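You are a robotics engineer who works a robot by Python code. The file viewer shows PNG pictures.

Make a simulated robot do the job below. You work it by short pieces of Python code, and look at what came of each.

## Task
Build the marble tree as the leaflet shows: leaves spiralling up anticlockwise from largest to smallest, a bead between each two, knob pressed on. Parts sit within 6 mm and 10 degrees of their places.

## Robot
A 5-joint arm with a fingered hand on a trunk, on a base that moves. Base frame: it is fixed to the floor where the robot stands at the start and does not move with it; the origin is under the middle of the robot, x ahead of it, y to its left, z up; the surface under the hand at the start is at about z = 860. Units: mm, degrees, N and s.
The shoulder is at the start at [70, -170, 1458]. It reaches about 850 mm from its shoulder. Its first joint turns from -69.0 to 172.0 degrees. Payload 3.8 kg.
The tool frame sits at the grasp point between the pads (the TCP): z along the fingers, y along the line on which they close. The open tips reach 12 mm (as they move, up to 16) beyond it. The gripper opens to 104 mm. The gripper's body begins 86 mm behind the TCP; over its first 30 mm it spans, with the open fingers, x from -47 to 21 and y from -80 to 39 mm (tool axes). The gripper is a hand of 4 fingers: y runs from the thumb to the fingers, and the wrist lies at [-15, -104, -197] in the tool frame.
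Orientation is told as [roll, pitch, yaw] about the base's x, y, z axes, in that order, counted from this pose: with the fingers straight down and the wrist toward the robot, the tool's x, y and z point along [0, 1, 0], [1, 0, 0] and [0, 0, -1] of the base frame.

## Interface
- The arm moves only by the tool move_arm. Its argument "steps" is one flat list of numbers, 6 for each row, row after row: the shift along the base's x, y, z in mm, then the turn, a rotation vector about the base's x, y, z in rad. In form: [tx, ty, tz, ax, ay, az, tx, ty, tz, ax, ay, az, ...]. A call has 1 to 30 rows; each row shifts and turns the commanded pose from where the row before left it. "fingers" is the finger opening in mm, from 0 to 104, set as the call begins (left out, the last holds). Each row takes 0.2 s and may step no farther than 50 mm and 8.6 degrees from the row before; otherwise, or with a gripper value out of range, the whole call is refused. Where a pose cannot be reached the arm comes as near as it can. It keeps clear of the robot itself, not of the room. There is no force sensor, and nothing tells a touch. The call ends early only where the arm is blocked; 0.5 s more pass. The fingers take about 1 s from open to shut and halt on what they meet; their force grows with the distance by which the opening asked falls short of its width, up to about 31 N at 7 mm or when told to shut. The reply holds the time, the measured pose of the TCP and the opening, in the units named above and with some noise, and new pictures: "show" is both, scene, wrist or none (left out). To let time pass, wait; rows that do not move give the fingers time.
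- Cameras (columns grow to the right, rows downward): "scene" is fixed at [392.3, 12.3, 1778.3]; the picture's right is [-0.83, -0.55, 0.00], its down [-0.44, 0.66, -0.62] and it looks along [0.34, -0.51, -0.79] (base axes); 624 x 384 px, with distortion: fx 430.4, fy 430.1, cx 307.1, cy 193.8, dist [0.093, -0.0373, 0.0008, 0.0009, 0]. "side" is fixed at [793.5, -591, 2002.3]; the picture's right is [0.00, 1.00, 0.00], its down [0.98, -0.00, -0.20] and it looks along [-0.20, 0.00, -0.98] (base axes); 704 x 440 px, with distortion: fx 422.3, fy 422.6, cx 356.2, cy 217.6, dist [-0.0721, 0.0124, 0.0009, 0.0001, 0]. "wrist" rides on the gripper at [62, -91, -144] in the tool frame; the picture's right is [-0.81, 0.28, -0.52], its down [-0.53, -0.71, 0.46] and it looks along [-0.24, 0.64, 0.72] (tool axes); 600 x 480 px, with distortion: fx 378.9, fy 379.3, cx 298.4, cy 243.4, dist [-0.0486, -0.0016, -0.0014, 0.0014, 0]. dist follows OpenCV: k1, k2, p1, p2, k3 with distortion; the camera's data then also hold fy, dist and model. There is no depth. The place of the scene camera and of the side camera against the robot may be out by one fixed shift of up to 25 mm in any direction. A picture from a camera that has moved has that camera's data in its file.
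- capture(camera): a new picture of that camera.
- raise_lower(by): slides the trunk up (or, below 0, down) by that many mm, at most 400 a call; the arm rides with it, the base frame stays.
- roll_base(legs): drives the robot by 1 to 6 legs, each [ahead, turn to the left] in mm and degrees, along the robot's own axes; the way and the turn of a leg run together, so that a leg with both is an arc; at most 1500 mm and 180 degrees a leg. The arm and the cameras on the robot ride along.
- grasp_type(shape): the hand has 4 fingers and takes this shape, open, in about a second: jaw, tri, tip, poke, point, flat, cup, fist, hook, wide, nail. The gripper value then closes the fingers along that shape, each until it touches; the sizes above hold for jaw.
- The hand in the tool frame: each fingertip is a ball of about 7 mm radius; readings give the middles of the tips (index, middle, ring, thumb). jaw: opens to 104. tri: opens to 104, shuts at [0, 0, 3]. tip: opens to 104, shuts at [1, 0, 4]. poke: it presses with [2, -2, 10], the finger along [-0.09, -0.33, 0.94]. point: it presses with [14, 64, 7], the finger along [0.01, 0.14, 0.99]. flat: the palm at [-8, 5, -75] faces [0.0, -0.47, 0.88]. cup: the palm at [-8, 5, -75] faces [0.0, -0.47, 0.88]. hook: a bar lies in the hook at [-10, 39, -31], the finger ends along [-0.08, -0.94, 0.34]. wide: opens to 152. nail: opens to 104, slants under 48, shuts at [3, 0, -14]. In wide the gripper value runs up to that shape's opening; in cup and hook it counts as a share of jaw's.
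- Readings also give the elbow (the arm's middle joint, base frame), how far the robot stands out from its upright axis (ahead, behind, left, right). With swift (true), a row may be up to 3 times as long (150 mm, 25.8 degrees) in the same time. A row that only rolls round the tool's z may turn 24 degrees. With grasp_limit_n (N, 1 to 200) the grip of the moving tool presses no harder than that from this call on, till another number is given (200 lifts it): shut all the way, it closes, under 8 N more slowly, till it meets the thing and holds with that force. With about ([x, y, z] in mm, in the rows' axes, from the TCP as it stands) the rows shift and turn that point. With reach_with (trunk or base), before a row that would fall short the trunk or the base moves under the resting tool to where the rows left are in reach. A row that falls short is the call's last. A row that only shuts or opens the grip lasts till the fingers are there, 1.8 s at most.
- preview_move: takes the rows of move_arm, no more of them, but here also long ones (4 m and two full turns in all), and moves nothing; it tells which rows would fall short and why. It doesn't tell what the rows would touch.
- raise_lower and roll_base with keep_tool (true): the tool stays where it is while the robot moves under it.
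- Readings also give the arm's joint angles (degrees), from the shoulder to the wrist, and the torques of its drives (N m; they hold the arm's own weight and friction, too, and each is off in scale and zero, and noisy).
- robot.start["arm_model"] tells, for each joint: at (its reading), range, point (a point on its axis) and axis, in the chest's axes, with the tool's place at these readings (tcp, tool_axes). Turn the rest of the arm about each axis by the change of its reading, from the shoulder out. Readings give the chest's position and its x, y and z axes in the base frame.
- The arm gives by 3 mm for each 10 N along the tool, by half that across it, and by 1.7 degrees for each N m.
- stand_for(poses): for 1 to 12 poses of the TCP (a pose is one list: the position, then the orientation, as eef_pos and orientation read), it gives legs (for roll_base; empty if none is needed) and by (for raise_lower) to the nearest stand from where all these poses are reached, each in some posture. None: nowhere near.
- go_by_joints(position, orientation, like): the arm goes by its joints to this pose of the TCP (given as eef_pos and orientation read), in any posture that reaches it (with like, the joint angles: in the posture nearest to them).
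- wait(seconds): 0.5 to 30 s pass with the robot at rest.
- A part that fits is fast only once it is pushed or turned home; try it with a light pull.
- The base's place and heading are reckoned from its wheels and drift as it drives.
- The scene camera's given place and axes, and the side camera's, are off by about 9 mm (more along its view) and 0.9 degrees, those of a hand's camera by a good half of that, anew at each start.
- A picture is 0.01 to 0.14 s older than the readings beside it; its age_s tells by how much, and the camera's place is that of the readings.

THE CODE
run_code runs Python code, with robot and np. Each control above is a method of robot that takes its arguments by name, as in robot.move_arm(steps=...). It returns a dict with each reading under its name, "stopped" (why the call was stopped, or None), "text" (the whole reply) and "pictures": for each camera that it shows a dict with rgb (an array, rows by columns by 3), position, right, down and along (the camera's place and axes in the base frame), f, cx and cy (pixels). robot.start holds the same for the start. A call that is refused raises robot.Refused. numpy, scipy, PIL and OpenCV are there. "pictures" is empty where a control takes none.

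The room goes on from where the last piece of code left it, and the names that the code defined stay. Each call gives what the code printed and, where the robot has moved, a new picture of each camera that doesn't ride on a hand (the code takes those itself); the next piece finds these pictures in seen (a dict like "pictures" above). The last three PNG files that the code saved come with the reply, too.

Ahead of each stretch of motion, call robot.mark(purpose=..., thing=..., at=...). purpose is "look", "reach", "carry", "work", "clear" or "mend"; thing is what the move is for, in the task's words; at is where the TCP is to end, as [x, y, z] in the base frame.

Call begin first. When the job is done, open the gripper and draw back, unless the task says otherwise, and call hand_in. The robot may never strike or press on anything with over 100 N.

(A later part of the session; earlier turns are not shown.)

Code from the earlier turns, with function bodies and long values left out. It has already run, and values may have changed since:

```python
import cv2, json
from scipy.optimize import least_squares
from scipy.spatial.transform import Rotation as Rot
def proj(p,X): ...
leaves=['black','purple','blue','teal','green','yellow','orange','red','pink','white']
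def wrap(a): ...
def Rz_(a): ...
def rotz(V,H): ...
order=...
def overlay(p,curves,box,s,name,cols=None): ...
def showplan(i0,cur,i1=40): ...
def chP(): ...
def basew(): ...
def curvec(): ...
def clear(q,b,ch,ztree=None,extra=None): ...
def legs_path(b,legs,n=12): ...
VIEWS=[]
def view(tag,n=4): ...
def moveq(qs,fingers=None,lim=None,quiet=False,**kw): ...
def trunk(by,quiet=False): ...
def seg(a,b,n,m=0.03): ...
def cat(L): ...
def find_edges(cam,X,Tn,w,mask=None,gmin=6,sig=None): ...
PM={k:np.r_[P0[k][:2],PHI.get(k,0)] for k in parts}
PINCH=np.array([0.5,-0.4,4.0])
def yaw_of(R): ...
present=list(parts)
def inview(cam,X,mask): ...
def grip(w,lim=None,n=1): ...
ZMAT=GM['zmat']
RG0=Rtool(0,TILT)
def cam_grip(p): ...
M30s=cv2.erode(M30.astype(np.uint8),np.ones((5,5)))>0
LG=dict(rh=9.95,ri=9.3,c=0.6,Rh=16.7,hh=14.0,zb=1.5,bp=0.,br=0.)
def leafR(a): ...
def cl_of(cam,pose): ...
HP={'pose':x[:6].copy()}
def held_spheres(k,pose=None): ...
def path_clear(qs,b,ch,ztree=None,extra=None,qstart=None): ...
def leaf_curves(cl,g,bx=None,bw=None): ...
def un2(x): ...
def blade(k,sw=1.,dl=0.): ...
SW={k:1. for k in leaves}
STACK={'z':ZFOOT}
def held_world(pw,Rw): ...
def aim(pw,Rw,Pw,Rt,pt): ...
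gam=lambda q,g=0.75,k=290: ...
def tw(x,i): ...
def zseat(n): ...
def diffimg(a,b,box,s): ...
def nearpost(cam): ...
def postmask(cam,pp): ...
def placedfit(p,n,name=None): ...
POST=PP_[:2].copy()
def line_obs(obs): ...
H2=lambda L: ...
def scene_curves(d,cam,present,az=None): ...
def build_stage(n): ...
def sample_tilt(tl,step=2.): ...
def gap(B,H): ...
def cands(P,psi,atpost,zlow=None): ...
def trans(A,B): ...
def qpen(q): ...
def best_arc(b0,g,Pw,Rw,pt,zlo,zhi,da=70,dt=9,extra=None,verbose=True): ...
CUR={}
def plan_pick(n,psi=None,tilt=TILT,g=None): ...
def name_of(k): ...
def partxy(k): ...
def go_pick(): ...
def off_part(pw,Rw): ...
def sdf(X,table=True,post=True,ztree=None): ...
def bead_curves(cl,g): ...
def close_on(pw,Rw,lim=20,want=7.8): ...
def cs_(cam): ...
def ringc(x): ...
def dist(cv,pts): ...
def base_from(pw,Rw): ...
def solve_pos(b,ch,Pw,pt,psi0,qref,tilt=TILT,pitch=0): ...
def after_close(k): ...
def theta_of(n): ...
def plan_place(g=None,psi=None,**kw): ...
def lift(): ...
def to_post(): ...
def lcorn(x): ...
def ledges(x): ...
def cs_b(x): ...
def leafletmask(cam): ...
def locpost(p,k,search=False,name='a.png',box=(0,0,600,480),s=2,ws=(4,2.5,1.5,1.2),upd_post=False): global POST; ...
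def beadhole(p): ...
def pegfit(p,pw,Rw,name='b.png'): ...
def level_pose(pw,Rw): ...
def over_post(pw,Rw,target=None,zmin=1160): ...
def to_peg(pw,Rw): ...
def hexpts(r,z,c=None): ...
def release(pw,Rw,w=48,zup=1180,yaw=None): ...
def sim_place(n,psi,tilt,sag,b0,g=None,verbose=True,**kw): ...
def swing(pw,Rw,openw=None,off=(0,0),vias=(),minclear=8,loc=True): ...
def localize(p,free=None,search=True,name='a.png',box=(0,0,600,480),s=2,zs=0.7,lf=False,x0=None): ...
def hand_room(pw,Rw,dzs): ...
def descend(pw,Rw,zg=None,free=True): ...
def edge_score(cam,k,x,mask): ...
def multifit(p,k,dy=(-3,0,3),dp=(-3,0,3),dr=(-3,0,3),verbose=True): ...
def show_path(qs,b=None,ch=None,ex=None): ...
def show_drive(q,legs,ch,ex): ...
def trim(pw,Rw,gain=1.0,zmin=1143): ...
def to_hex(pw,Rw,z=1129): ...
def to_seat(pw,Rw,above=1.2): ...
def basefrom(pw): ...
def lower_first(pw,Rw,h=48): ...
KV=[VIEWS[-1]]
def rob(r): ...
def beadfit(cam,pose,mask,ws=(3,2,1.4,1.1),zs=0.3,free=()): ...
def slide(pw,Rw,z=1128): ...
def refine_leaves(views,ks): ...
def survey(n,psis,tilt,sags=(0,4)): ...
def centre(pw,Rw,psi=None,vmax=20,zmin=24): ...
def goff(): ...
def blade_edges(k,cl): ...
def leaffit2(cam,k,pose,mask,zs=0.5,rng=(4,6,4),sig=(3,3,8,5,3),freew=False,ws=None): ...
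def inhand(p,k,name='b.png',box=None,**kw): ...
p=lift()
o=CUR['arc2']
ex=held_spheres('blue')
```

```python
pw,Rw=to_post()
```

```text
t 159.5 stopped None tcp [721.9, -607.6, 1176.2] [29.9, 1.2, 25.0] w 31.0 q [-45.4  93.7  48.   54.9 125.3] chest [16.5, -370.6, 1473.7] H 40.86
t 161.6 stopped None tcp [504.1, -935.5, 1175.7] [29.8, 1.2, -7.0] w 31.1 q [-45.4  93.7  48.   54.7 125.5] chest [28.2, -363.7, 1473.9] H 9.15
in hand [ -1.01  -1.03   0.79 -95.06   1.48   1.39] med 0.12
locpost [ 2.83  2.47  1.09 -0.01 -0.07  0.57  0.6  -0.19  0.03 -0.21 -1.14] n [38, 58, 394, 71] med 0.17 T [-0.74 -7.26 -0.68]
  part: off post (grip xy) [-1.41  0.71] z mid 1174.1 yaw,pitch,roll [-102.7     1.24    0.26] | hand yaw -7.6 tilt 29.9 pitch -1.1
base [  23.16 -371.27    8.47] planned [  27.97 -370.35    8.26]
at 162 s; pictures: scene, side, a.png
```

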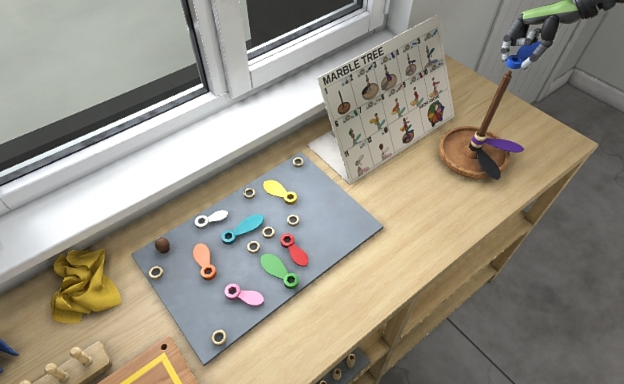

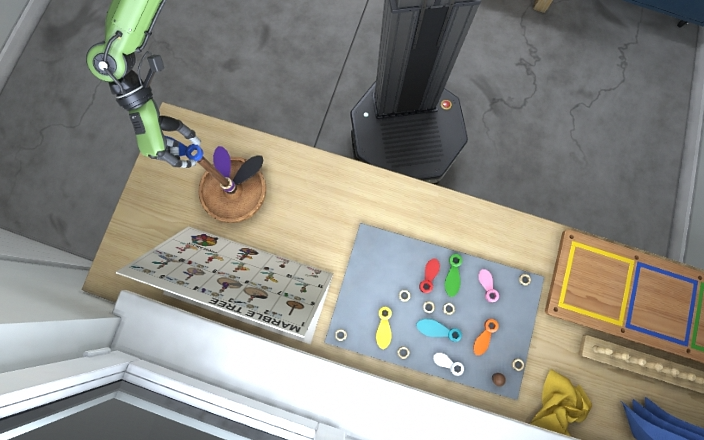

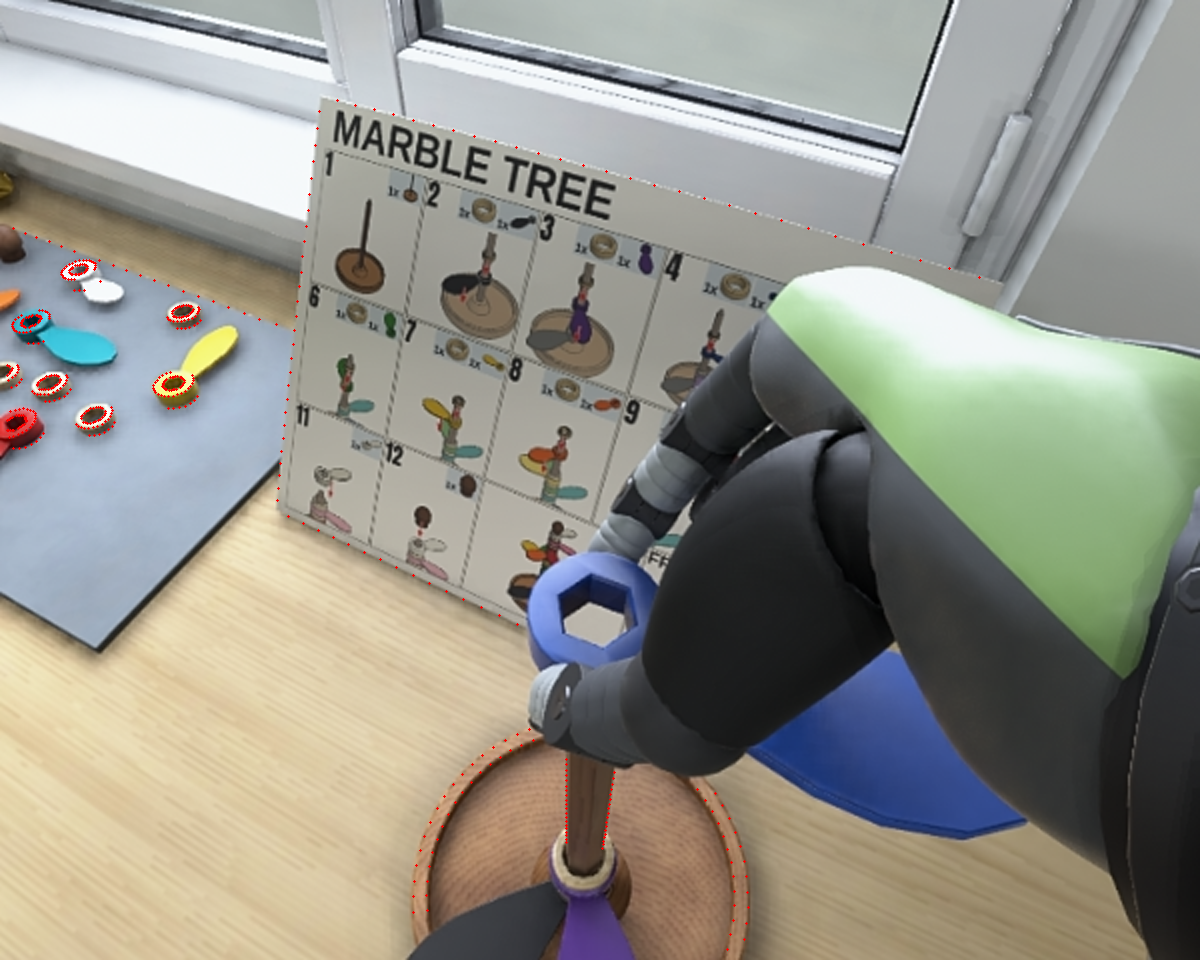

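```python
pw,Rw=to_peg(pw,Rw)
```

```text
t 162.6 stopped None tcp [503.7, -934.3, 1152.1] [29.9, 1.2, -6.8] w 31.1 q [-45.4  93.7  48.2  54.6 125.4] chest [27.0, -363.6, 1449.1] H 9.18
in hand [ -0.97  -1.01   0.72 -95.04   1.55   1.57] med 0.11
locpost [ 1.04 -1.06  0.94 -0.08 -0.06 -0.08  0.26 -0.31  0.02 -0.07 -1.04] n [33, 57, 343, 73] med 0.17 T [ 1.37 -7.31 -0.76]
  part: off post (grip xy) [-1.25  1.6 ] z mid 1149.7 yaw,pitch,roll [-102.63    1.28    0.48] | hand yaw -7.6 tilt 29.8 pitch -1.1
  peg: n 25 part off peg (grip xy) [-0.78  1.67]
at 163 s; pictures: scene, side, b.png
```

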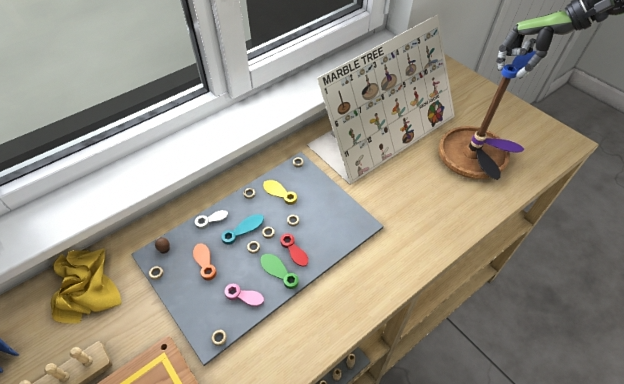

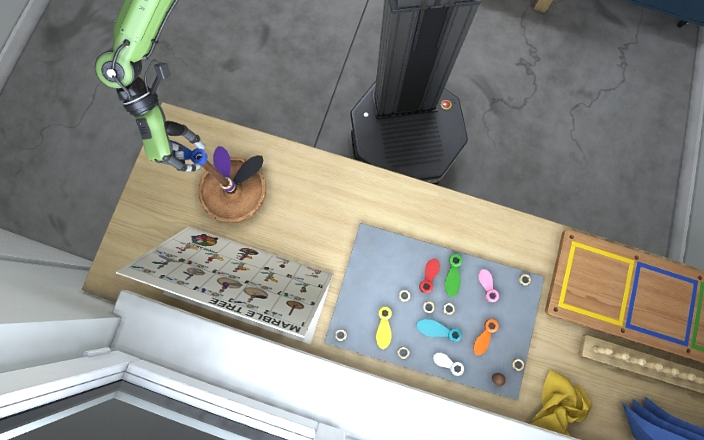

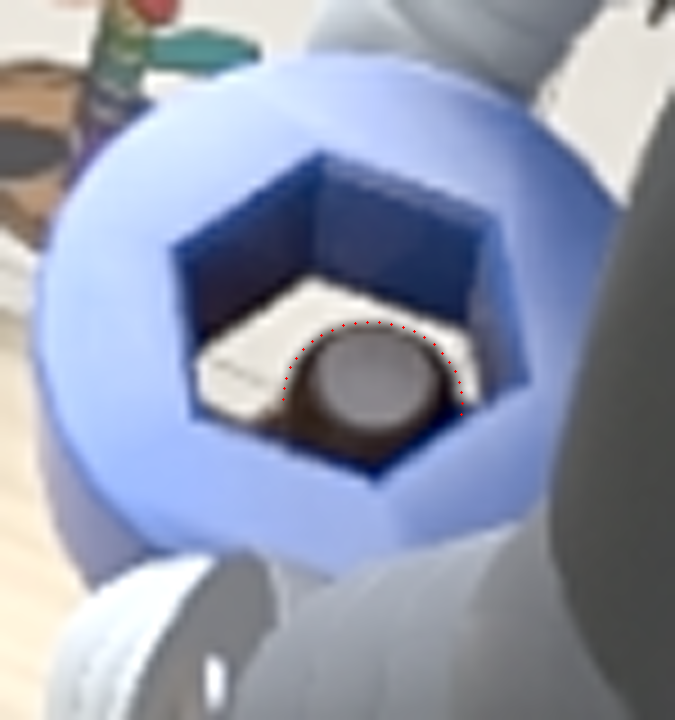

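```python
def offpeg(pw,Rw):
    c,R=held_world(pw,Rw); return rotz(c[:2]-(CUR['peg']+POST)/2,-yaw_of(Rw))
def finish(pw,Rw,tol=1.0):
    if np.linalg.norm(offpeg(pw,Rw))>tol or abs(wrap(Rot.from_matrix(held_world(pw,Rw)[1]).as_euler('ZYX',degrees=True)[0]-theta_of(CUR['n'])))>2.5*(1 if CUR['k'] in leaves else 99):
        pw,Rw=trim(pw,Rw)
        if np.linalg.norm(offpeg(pw,Rw)+[0,0.4])>1.15: print('still off',offpeg(pw,Rw)); return pw,Rw
    return slide(pw,Rw,1130 if CUR['k'] in leaves else 1128)
pw,Rw=finish(pw,Rw)
```

```text
aim [-46.36  94.12  48.91  52.67 125.57] 1143.762643716411
t 163.2 stopped None tcp [504.4, -937.3, 1145.3] [28.7, 1.8, -7.7] w 31.1 q [-46.5  94.1  48.8  52.7 125.5] chest [27.3, -364.0, 1449.1] H 9.18
in hand [ -1.03  -1.02   0.76 -95.02   1.57   1.42] med 0.12
locpost [ 0.23 -0.52  0.95 -0.05 -0.07  0.07  0.9  -0.28  0.19 -0.21 -0.67] n [31, 60, 260, 74] med 0.19 T [-0.37 -8.11 -0.69]
  part: off post (grip xy) [-1.04 -1.36] z mid 1143.5 yaw,pitch,roll [-103.31   -0.02   -0.17] | hand yaw -8.3 tilt 28.6 pitch -1.7
  peg: n 24 part off peg (grip xy) [-0.11 -1.18]
t 164.1 stopped None tcp [505.3, -936.9, 1132.1] [28.7, 1.8, -7.6] w 31.1 q [-46.4  94.2  48.7  52.9 125.6] chest [28.9, -363.8, 1435.2] H 9.18
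in hand [ -1.33  -0.88   1.41 -94.86   1.53   1.81] med 0.16
  shift in hand [-0.3   0.14  0.64  0.16 -0.04  0.39]
locpost [ 0.07  0.17  0.54 -0.05 -0.03  0.03  0.6  -0.33  0.12 -0.09 -0.51] n [25, 56, 247, 74] med 0.17 T [-1.48 -7.91 -0.66]
  part: off post (grip xy) [-1.3  -0.57] z mid 1131.1 yaw,pitch,roll [-103.01   -0.03    0.18] | hand yaw -8.2 tilt 28.6 pitch -1.8
  tq [ 4.89 12.13 -2.54  0.05  0.15]
t 166.7 stopped None tcp [505.7, -936.0, 956.5] [28.7, 1.8, -7.4] w 30.6 q [-46.4  94.3  48.5  53.2 125.7] chest [28.4, -363.5, 1259.5] H 9.18
in hand [ -1.89  -0.76   1.63 -94.71   1.82   0.51] med 0.12
  shift in hand [-0.56  0.12  0.22  0.15  0.29 -1.3 ] due mid 954.0
locpost [ 0.02 -0.57 -0.02 -0.07 -0.01 -0.13  1.04 -0.09  0.25  0.46 -0.62] n [28, 47, 107, 38] med 0.16 T [-0.44 -7.3  -0.78]
  part: off post (grip xy) [-1.9  -0.64] z mid 955.5 yaw,pitch,roll [-102.89    0.29   -1.14] | hand yaw -8.2 tilt 28.6 pitch -1.8
  tq [ 4.55 11.79 -3.18 -0.32  0.1 ]
at 167 s; pictures: scene, side, b.png, a.png
```

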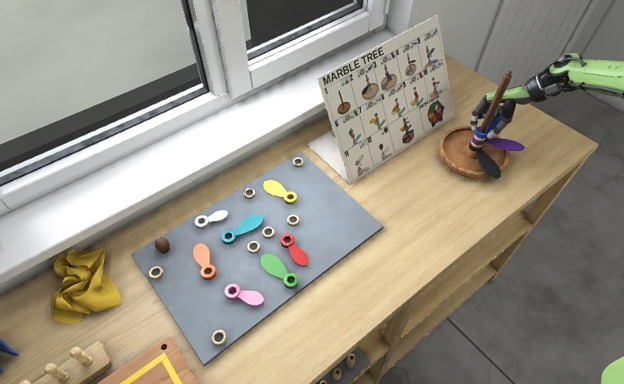

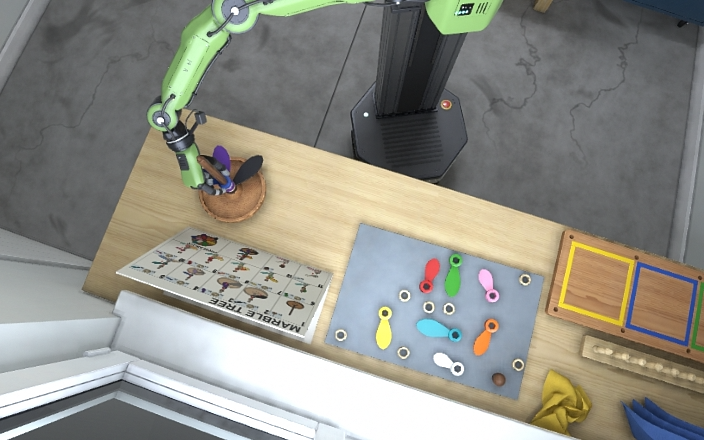

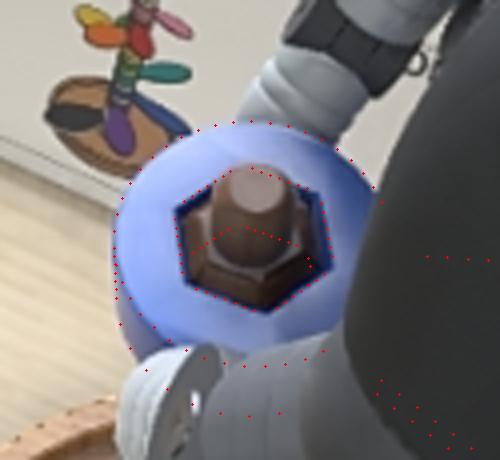

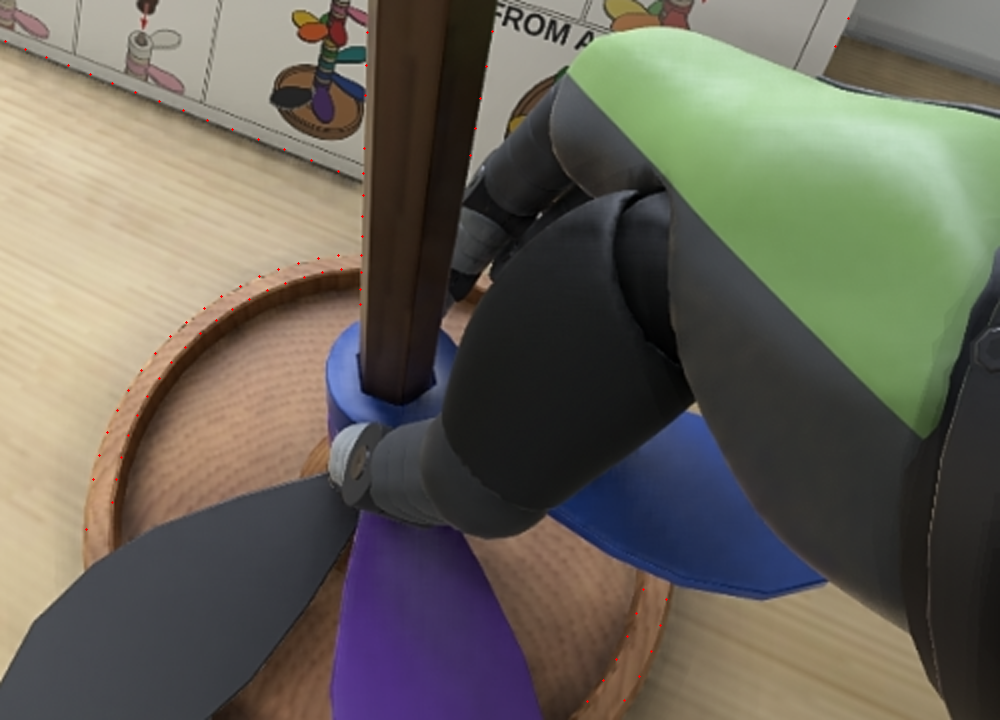

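```python
def pegxy(): return 0.75*CUR['peg']+0.25*POST
def offpeg(pw,Rw):
    c,R=held_world(pw,Rw); return rotz(c[:2]-pegxy(),-yaw_of(Rw))
def trim(pw,Rw,zmin=1142.5):
    k=CUR['k']; Rt,pt=level_pose(pw,Rw); tg=pegxy()+rotz(np.array([0,0.2]),yaw_of(Rw)); q,z=aim(pw,Rw,tg,Rt,pt)
    if z<zmin+2 or z>1160:   # keep the hand's lean, shift only
        q2,z2=aim(pw,Rw,tg,Rz_(yaw_of(Rt)-yaw_of(Rw))@Rw,pt); print('level z',z,'shift only z',z2)
        if abs(z2-1150)<abs(z-1150): q,z=q2,z2
    print('aim',q,z); assert q is not None and zmin<z<1165
    moveq([q],vmax=15,nmin=1); p=view(k+' trimmed',10); inhand(p,k,name=None); pw,Rw=locpost(p,k,name=None); CUR['peg']=pegfit(p,pw,Rw,name=None); return pw,Rw
def done_part(pw,Rw):
    n=CUR['n']; p=release(pw,Rw); pw,Rw=locpost(p,None,name='a.png',box=(100,200,600,480)); print('pinch',pw+Rw@PINCH)
    if order[n] in leaves: placedfit(p,n)
    if n<19: showplan(2*n+2,curvec(),min(40,2*n+8))
    return pw,Rw
pw,Rw=done_part(pw,Rw); plan_pick(5)
```

```text
t 167.9 stopped None tcp [504.5, -937.0, 956.1] [28.7, 1.9, -7.4] w 47.3 q [-46.5  94.2  48.5  53.1 125.7] chest [28.5, -364.0, 1259.4] H 9.17
tips [0.0, 31.1, 4.3] [0.6, -32.6, 3.2] tq [5.16, 12.37, 0.99, -2.38, 0.23, 0.28, 0.21]
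in hand [ -0.92   0.35   2.59 -94.48   4.98   1.28] med 0.17
  part: off post (grip xy) [-0.9  0.5] z mid 956.4 yaw,pitch,roll [-102.76    3.46   -0.38] | hand yaw -8.2 tilt 28.6 pitch -1.8
t 171.1 stopped None tcp [503.7, -937.9, 1180.9] [28.7, 1.8, -7.5] w 48.2 q [-46.4  94.2  48.7  53.  125.6] chest [28.9, -364.7, 1483.3] H 9.18
locpost [ 2.35  0.21  0.52 -0.07 -0.07  0.04  0.59 -0.92 -0.27  0.24  0.09] n [13, 36, 324, 73] med 0.19 T [ 0.73 -6.48 -0.75]
pinch [ 492.87 -948.47 1177.83]
placed blue z mid 953.5 (due 954.0) yaw 256.9 (due 256.7) pitch 2.7 roll -0.1 med 0.07
b6     pick  uvH [ 161. -314.   71.] ch 1242.0 q [-44.  90.  68.  31. 125.] psi 50.0 tag 0.0 rel [ 409. -572. -363.] arc [47. 62. -5.]
b6     place uvH [ 176. -302.   -9.] ch 1244.0 q [-42. 105.  73.  26. 140.] psi -30.0 tag 0.0 rel [ 504. -535. -275.] arc [ 20. -80.  -3.]
teal   pick  uvH [ 152. -336.   80.] ch 1326.0 q [-42.  68.  36.  14. 152.] psi -10.0 tag -95.0 rel [ 159. -818. -447.] arc [-46.  89.  -1.]
teal   place uvH [  65. -845.   47.] ch 1273.0 q [-47.  98.  53.  64. 113.] psi 52.0 tag -95.0 rel [ 377. -575. -293.] arc [-524.  -34.   -0.]
b4     pick  uvH [ 201. -374.   67.] ch 1256.0 q [-44.  82.  50.  44. 122.] psi 40.0 tag 0.0 rel [ 330. -654. -378.] arc [493.  21.  -1.]
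b4     place uvH [ 179. -395.    0.] ch 1299.0 q [-44. 100.  68.  46. 120.] psi 0.0 tag 0.0 rel [ 433. -521. -305.] arc [-32. -67.   4.]
arc 47 62.2 (resid -5) cost 1.9 q [-45.  90.  67.  32. 125.] z -363 [-376 -348] dq 2.8 gap 79
b6 psi 50.0 tag 0.0 drive clear 25 swing clear 208 fingers 55.1 hover z 1121
at 171 s; pictures: scene, side, a.png
```

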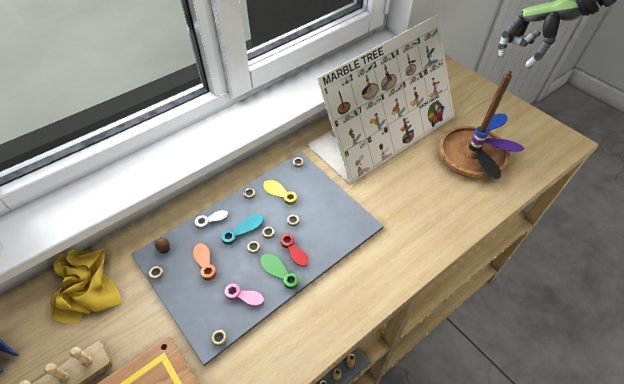

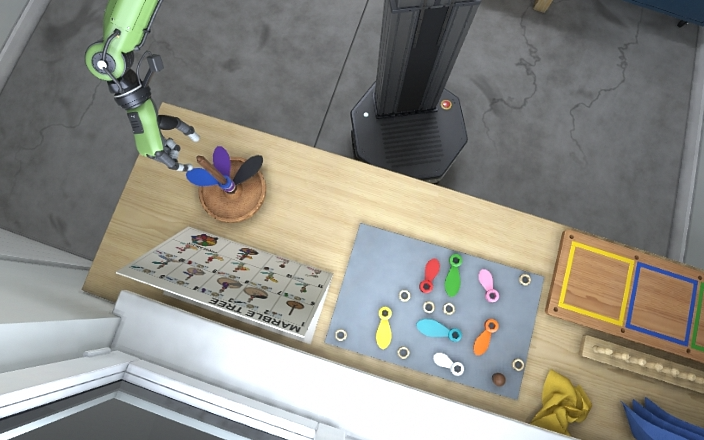

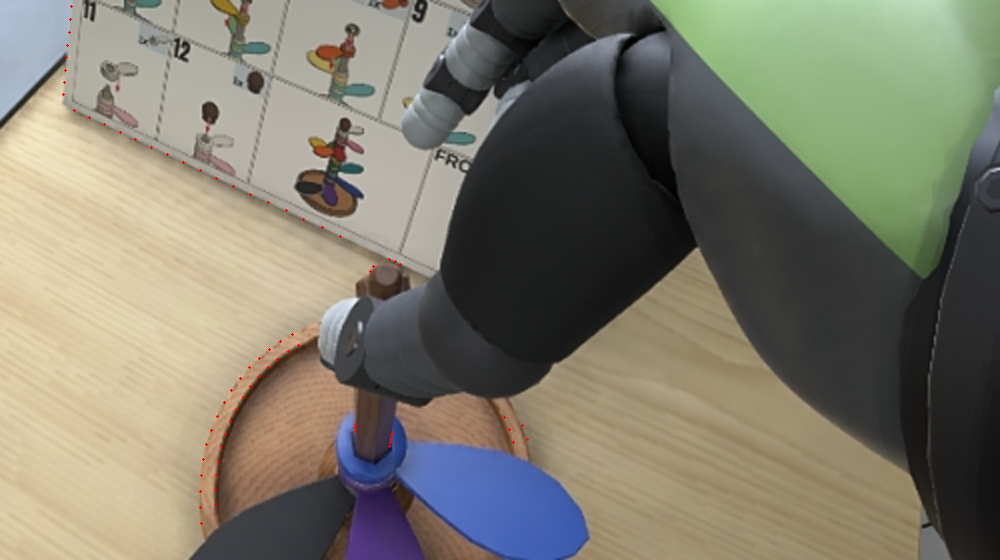

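```python
pw,Rw=go_pick()
```

```text
t 174.4 stopped None tcp [790.0, -170.8, 1184.0] [28.6, 1.7, 55.5] w 48.2 q [-46.5  94.1  48.8  52.7 125.5] chest [62.4, -335.4, 1487.0] H 72.24
loc [ 5.93 -7.85 -0.15  0.01  0.05 -1.    0.    0.    0.  ] n 148 med 0.15 T [ 9.93 -0.67 -1.74] pinch [ 792.24 -194.76 1179.54] yaw 53.8 tilt 28.6 pitch -1.8
base [  62.1  -337.81   70.49] planned [  59.16 -343.24   70.6 ]
at 174 s; pictures: scene, side, a.png
```

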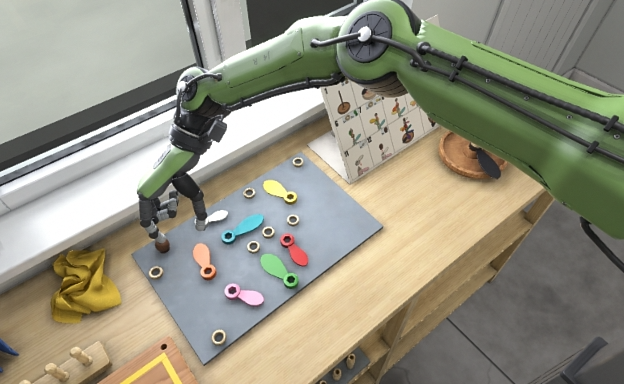

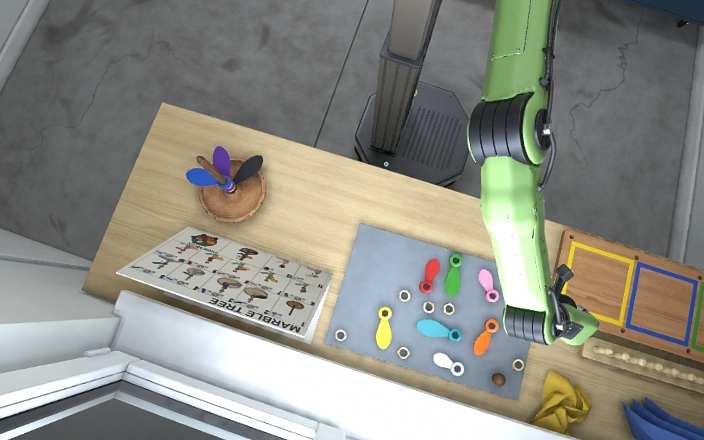

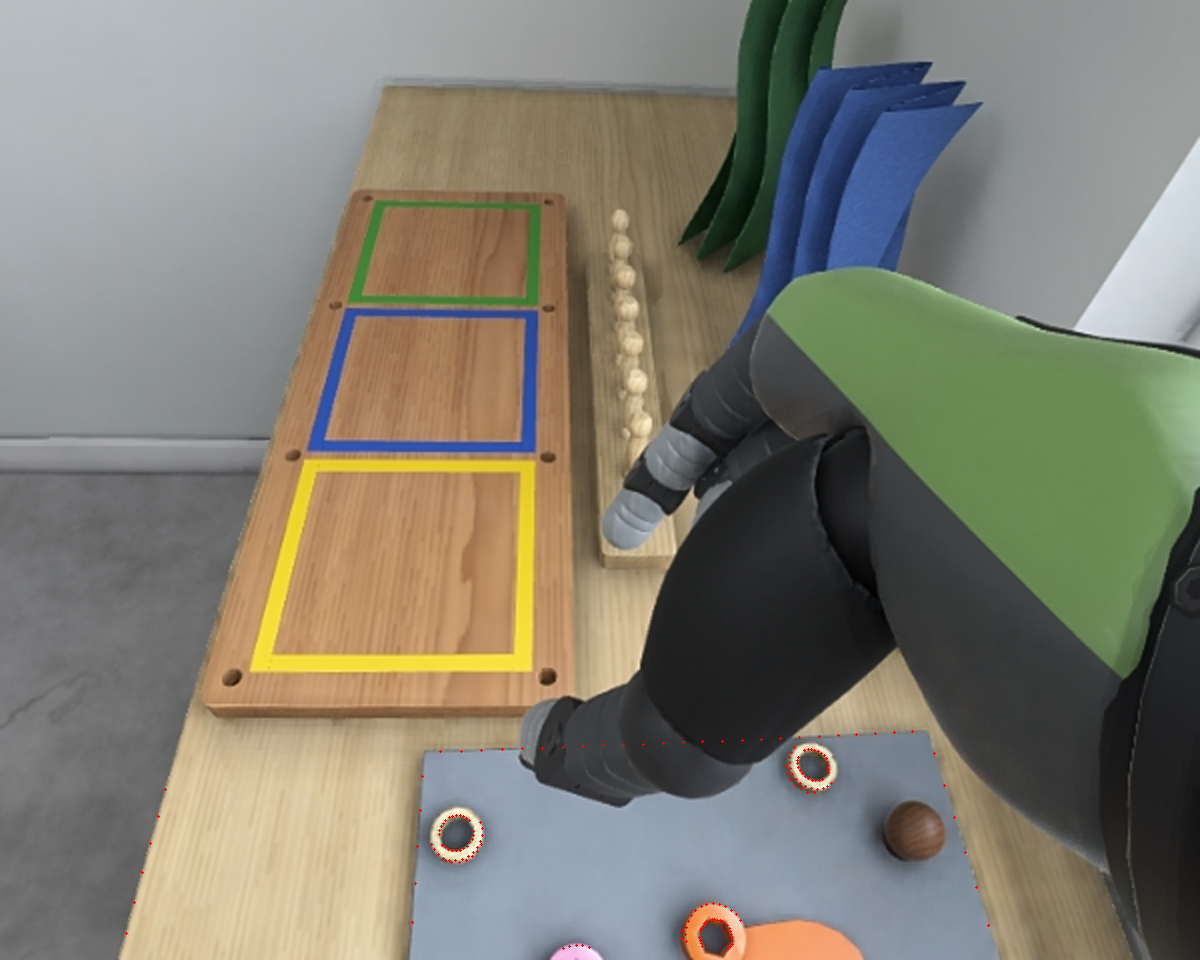

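```python
KV.append(VIEWS[-1])
pw,Rw=lower_first(pw,Rw); pw,Rw=swing(pw,Rw,openw=44,off=goff()-rotz(np.array([0,0.6]),CUR['psi']))
```

```text
lower by -199 clear 22 end above mat 48 dq [  2.  -5.  19. -21.  -2.]
t 177.2 stopped None tcp [790.8, -172.4, 984.6] [28.5, 1.8, 55.5] w 48.2 q [-46.5  94.   48.9  52.5 125.4] chest [63.4, -336.1, 1288.7] H 72.2
loc [-0.68  1.35  0.07  0.06  0.03 -0.08  0.    0.    0.  ] n 168 med 0.23 T [ 9.53  1.78 -1.82] pinch [ 791.89 -194.73  980.56] yaw 53.7 tilt 28.6 pitch -1.7
  pinch off part (grip xy) [ -2.54 -68.98] above mat 110.2
to [-44.68  89.1   67.23  32.26 123.69] hover z 920 clear 24
t 178.6 stopped None tcp [736.9, -129.4, 923.6] [30.3, 0.2, 52.1] w 45.0 q [-44.7  89.4  67.   32.9 124. ] chest [64.3, -335.6, 1286.2] H 72.2
loc [-0.9  -0.83  0.    0.   -0.02 -0.42  0.    0.    0.  ] n 44 med 0.26 T [ 9.76  6.25 -2.24] pinch [ 739.06 -150.5   920.28] yaw 49.9 tilt 30.3 pitch -0.1
  pinch off part (grip xy) [ 1.82 -0.1 ] above mat 49.9
at 179 s; pictures: scene, side, b.png
```

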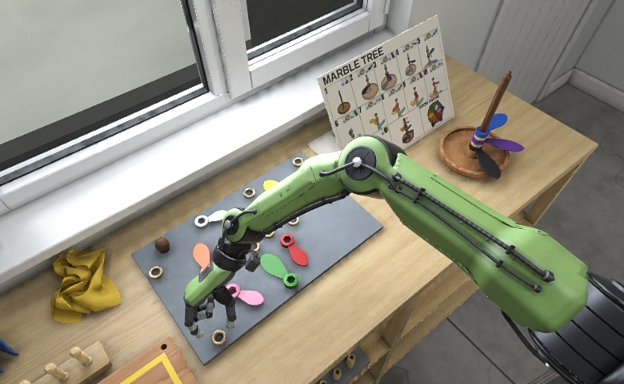

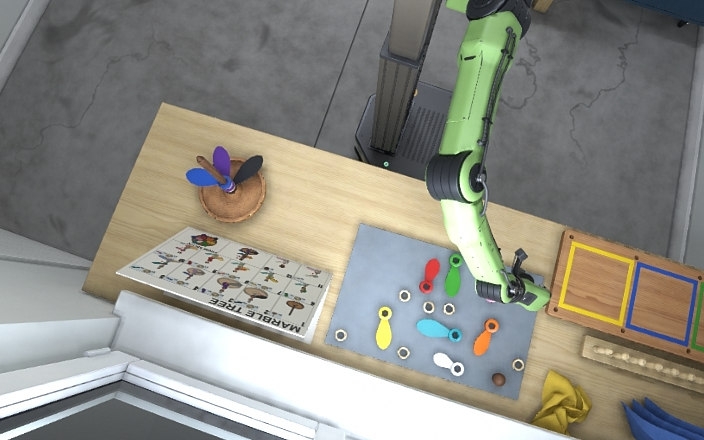

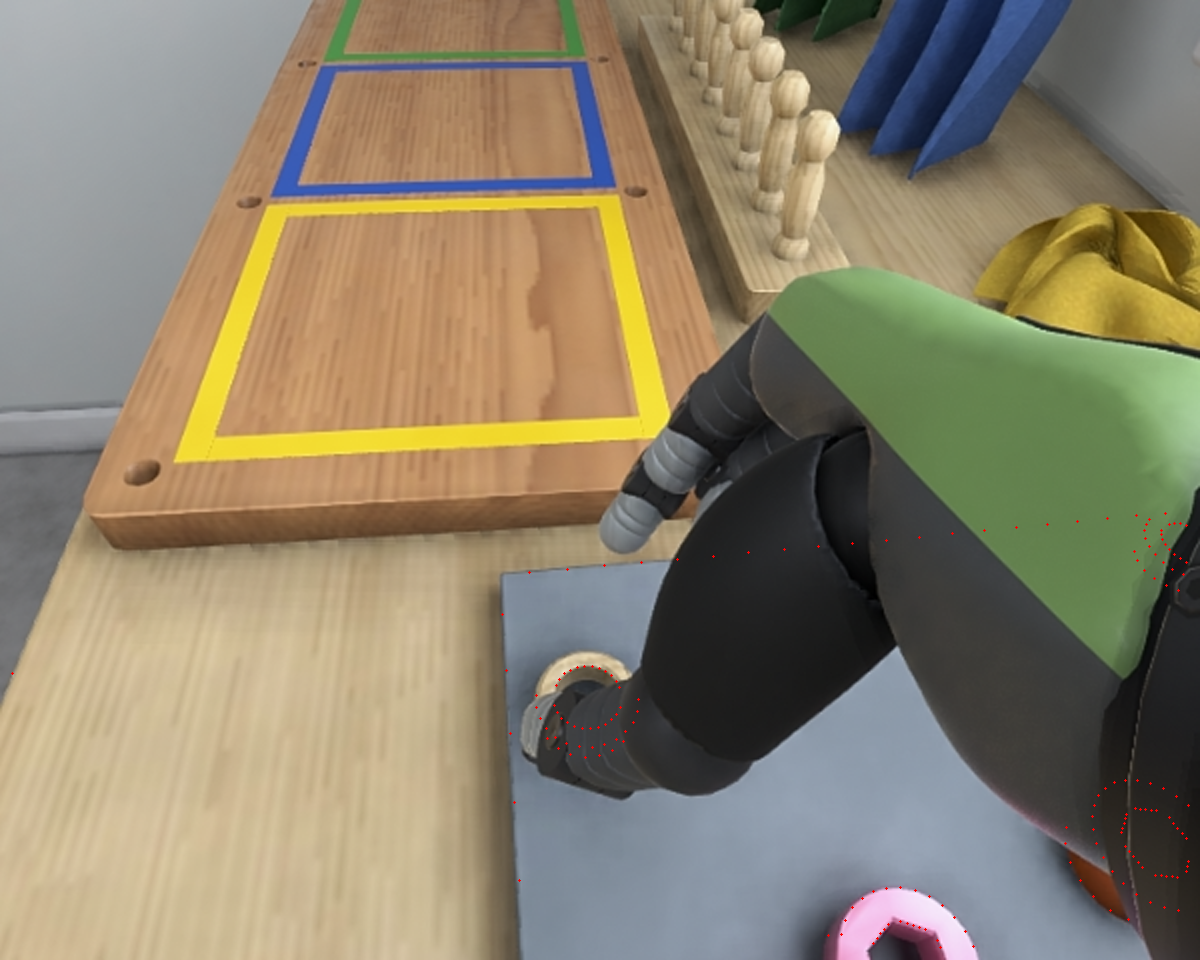

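```python
pw,Rw=descend(pw,Rw,ZMAT+7.9)
```

```text
t 179.7 stopped None tcp [735.7, -129.0, 882.2] [30.2, 0.1, 52.2] w 45.0 q [-44.7  89.4  67.   32.8 124. ] chest [64.2, -335.2, 1245.8] H 72.2
dtq [-0.29 -0.44  0.55 -0.19  0.  ]
loc [ 0.66 -0.07 -1.    0.05  0.03  0.08 -0.31 -0.34  0.  ] n 75 med 0.33 T [10.19  5.11 -2.16] pinch [ 738.67 -150.28  878.04] yaw 50.0 tilt 30.3 pitch -0.1
  pinch off part (grip xy) [2.2  0.32] above mat 7.7
at 180 s; pictures: scene, side, a.png
```

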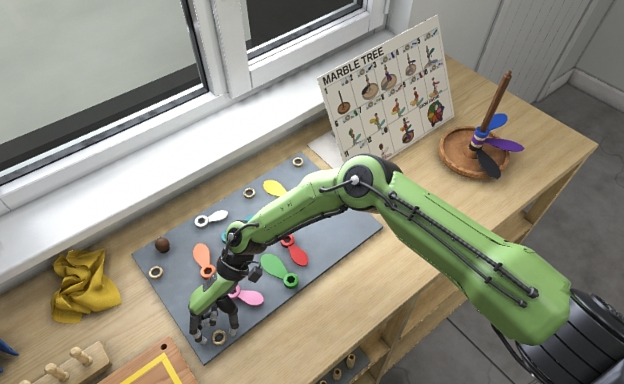

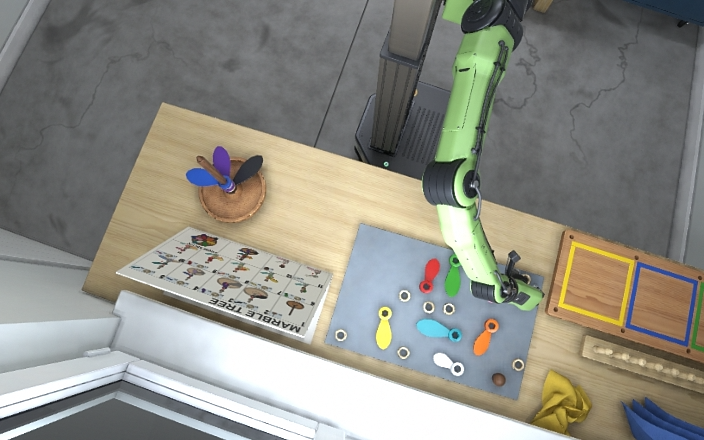

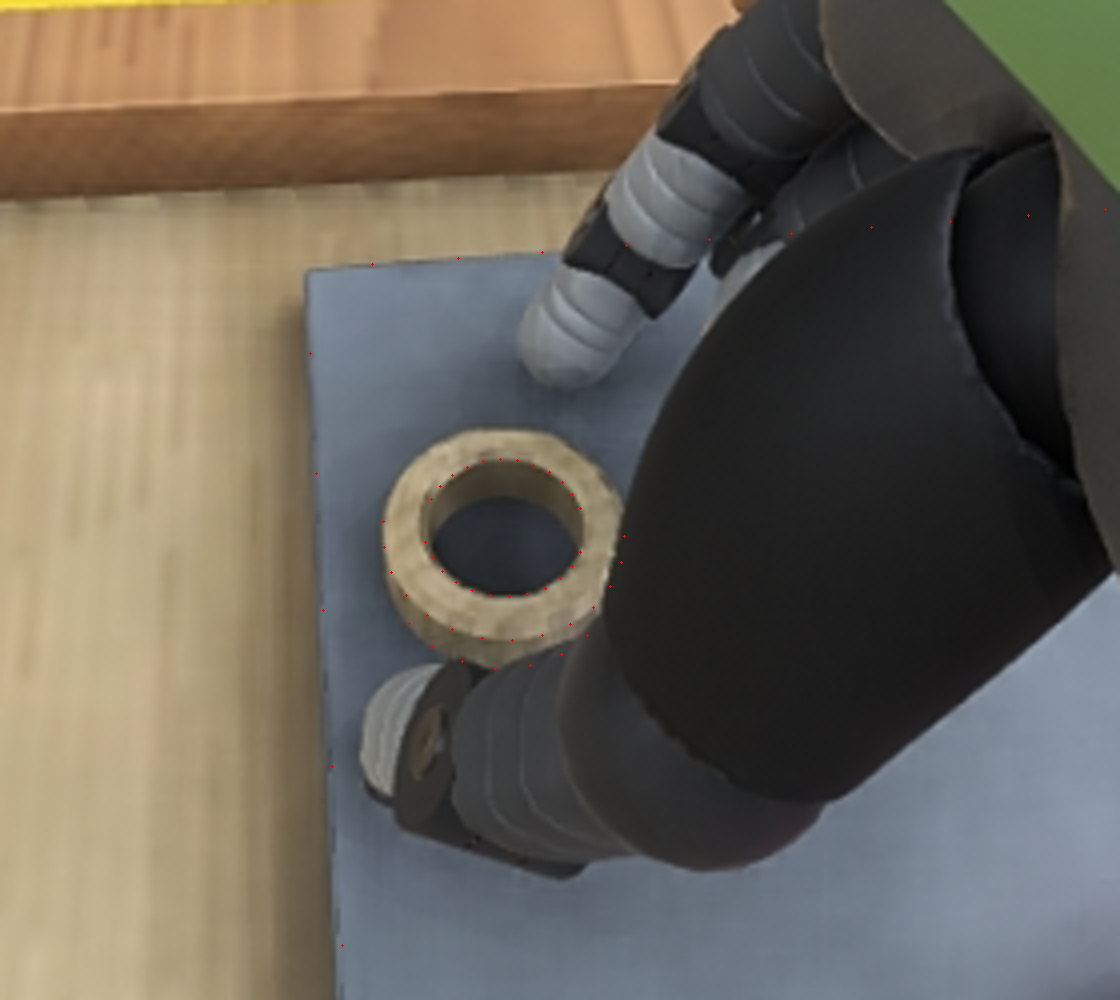

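```python
def after_close(k):
    p=view(k+' gripped',8)
    if k in present: present.remove(k)
    pw,Rw=localize(p,search=False,name=None,zs=0.4)
    Rg=Rw@RG0.T; pp=pw+Rw@PINCH; h=14 if k in leaves else 11; c=Rg.T@(np.r_[partxy(k),ZMAT+h/2+(0.4 if k in leaves else 0)]-pp); c[0]=-0.8 if k in leaves else -2
    Rl=Rg.T@(leafR([PM[k][2],1.7,0.5]) if k in leaves else Rz_(yaw_of(Rw))); HP['pose']=np.r_[c,Rot.from_matrix(Rl).as_euler('ZYX',degrees=True)]; HP['k']=k; print('expected',HP['pose'])
    return p
grip(0,5); p=after_close('b6'); inhand(p,'b6',zs=0.3); plan_place()
```

```text
t 181.4 stopped None tcp [736.0, -129.1, 882.4] [30.3, 0.0, 52.0] w 24.8 q [-44.7  89.4  67.   32.8 124. ] chest [64.2, -335.3, 1245.8] H 72.2
tips [-0.7, 19.5, 3.9] [0.3, -21.3, 2.7] tq [4.38, 12.21, 0.99, -1.03, 0.22, 0.27, 0.18]
loc [-0.19 -0.07 -0.79  0.04  0.03  0.1   0.    0.    0.  ] n 46 med 0.42 T [ 9.74  3.83 -2.06] pinch [ 738.7  -150.48  878.41] yaw 50.0 tilt 30.3 pitch -0.1
expected [-2.   -0.18 -2.56  0.   -0.09 -0.28]
in hand [-1.15 -0.13 -2.57  0.   -0.67 -0.99] med 0.16
arc -99 -67.0 (resid -2) cost 2.5 q [-43. 102.  63.  36. 139.] z -276 [-294 -256] dq 3.3 gap 80
place yaw -20.0 tilt 31.0 pitch -0.7 chest 1460 swing clear 189 lean 1 drive clear 22
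clear at seat 15.0 chest low 1244
at 181 s; pictures: scene, side, b.png
```

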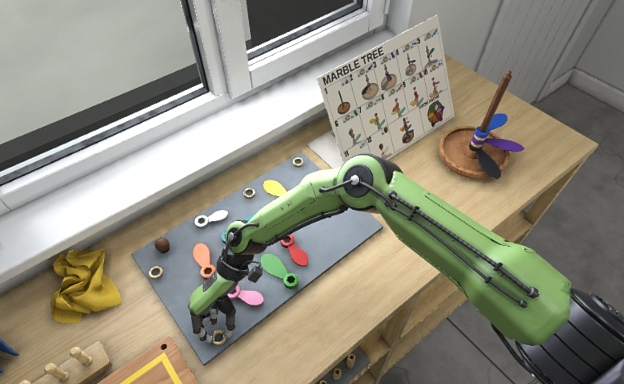

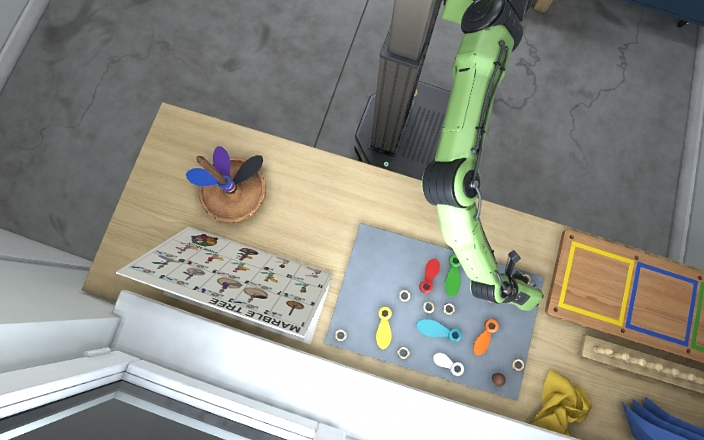

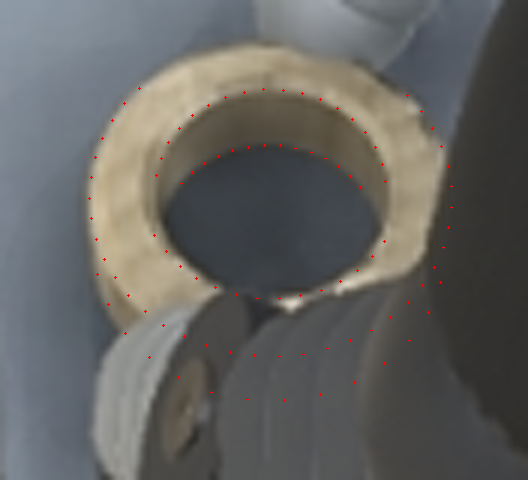

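```python
def place_pose(theta):
    """world tool rotation and tool point (hub middle) that set the held part level, pointing along theta"""
    ps=HP['pose'].copy(); k=CUR['k']
    if k not in leaves and HP.get('sim') is None:
        ps[3]=0; ps[4:]=np.sign(ps[4:])*np.maximum(0,np.abs(ps[4:])-1.5)
    return Rz_(theta)@leafR(ps[3:]).T@RG0, PINCH+RG0.T@ps[:3]
def level_pose(pw,Rw):
    n,k=CUR['n'],CUR['k']
    if k not in leaves: CUR['psi2']=yaw_of(Rw)
    return place_pose(theta_of(n))
def carry(**kw):
    k=CUR['k']; plan_place(CUR['g2'],**kw); before=HP['pose'].copy(); p=lift(); d=HP['pose']-before
    if np.abs(d[:3]).max()>3 or np.abs(d[3:]).max()>7: print('CHECK hold',d); return None,None
    plan_place(CUR['g2'],**kw); o=CUR['arc2']; ex=held_spheres(k); zarr=chP()[2]+o[5]; print('arrive z',round(zarr))
    if zarr<1171:
        trunk(min(1486.5-chP()[2],1181-zarr)); zarr=chP()[2]+o[5]; assert zarr>1167
    assert path_clear([o[4]],basew(),chP()[2],STACK['z']+2,ex)>10
    legs=CUR.get('legs') or [o[1:3]]
    assert min(clear(o[4],b,chP()[2],STACK['z']+2,ex) for b in legs_path(basew(),legs,40))>1
    return to_post()
pw,Rw=carry()
```

```text
arc -99 -67.0 (resid -2) cost 2.4 q [-43. 101.  64.  34. 138.] z -282 [-299 -262] dq 3.3 gap 80
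place yaw -20.0 tilt 30.0 pitch 0.0 chest 1466 swing clear 193 lean 0 drive clear 22
clear at seat 15.0 chest low 1250
t 184.2 stopped None tcp [734.8, -130.2, 1101.7] [30.3, 0.0, 52.0] w 26.0 q [-44.7  89.2  67.2  32.6 123.9] chest [63.4, -335.4, 1466.3] H 72.2
[-0.7, 19.5, 3.9] [0.3, -21.3, 2.7]
in hand [-0.94 -0.55 -2.78  0.   -1.4  -1.45] med 0.16
arc -98 -67.0 (resid -2) cost 2.4 q [-43. 101.  64.  34. 138.] z -282 [-300 -262] dq 3.3 gap 81
place yaw -20.0 tilt 30.0 pitch 0.0 chest 1466 swing clear 193 lean 0 drive clear 22
clear at seat 14.0 chest low 1250
arrive z 1184
t 185.7 stopped None tcp [769.6, -61.5, 1189.4] [29.7, 0.1, 49.2] w 26.0 q [-42.9 101.7  63.9  33.8 138.2] chest [63.1, -335.5, 1465.0] H 72.2
t 189.1 stopped None tcp [513.4, -942.6, 1189.9] [29.9, 0.1, -18.9] w 25.9 q [-42.8 101.7  63.9  33.6 138.6] chest [-6.7, -392.9, 1465.2] H 4.46
in hand [-0.64 -0.71 -2.87  0.   -1.56 -1.95] med 0.15
locpost [11.64  1.16  0.44 -0.01 -0.    1.39 -0.02  0.05 -0.02  0.23 -0.04] n [57, 52, 114, 72] med 0.15 T [-1.83 -7.01 -0.67]
  part: off post (grip xy) [ 9.32 -2.36] z mid 1184.4 yaw,pitch,roll [-19.57  -1.48  -2.  ] | hand yaw -19.6 tilt 29.9 pitch -0.1
base [ -13.09 -399.8     3.79] planned [ -13.42 -388.99    3.11]
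at 189 s; pictures: scene, side, b.png, a.png
```

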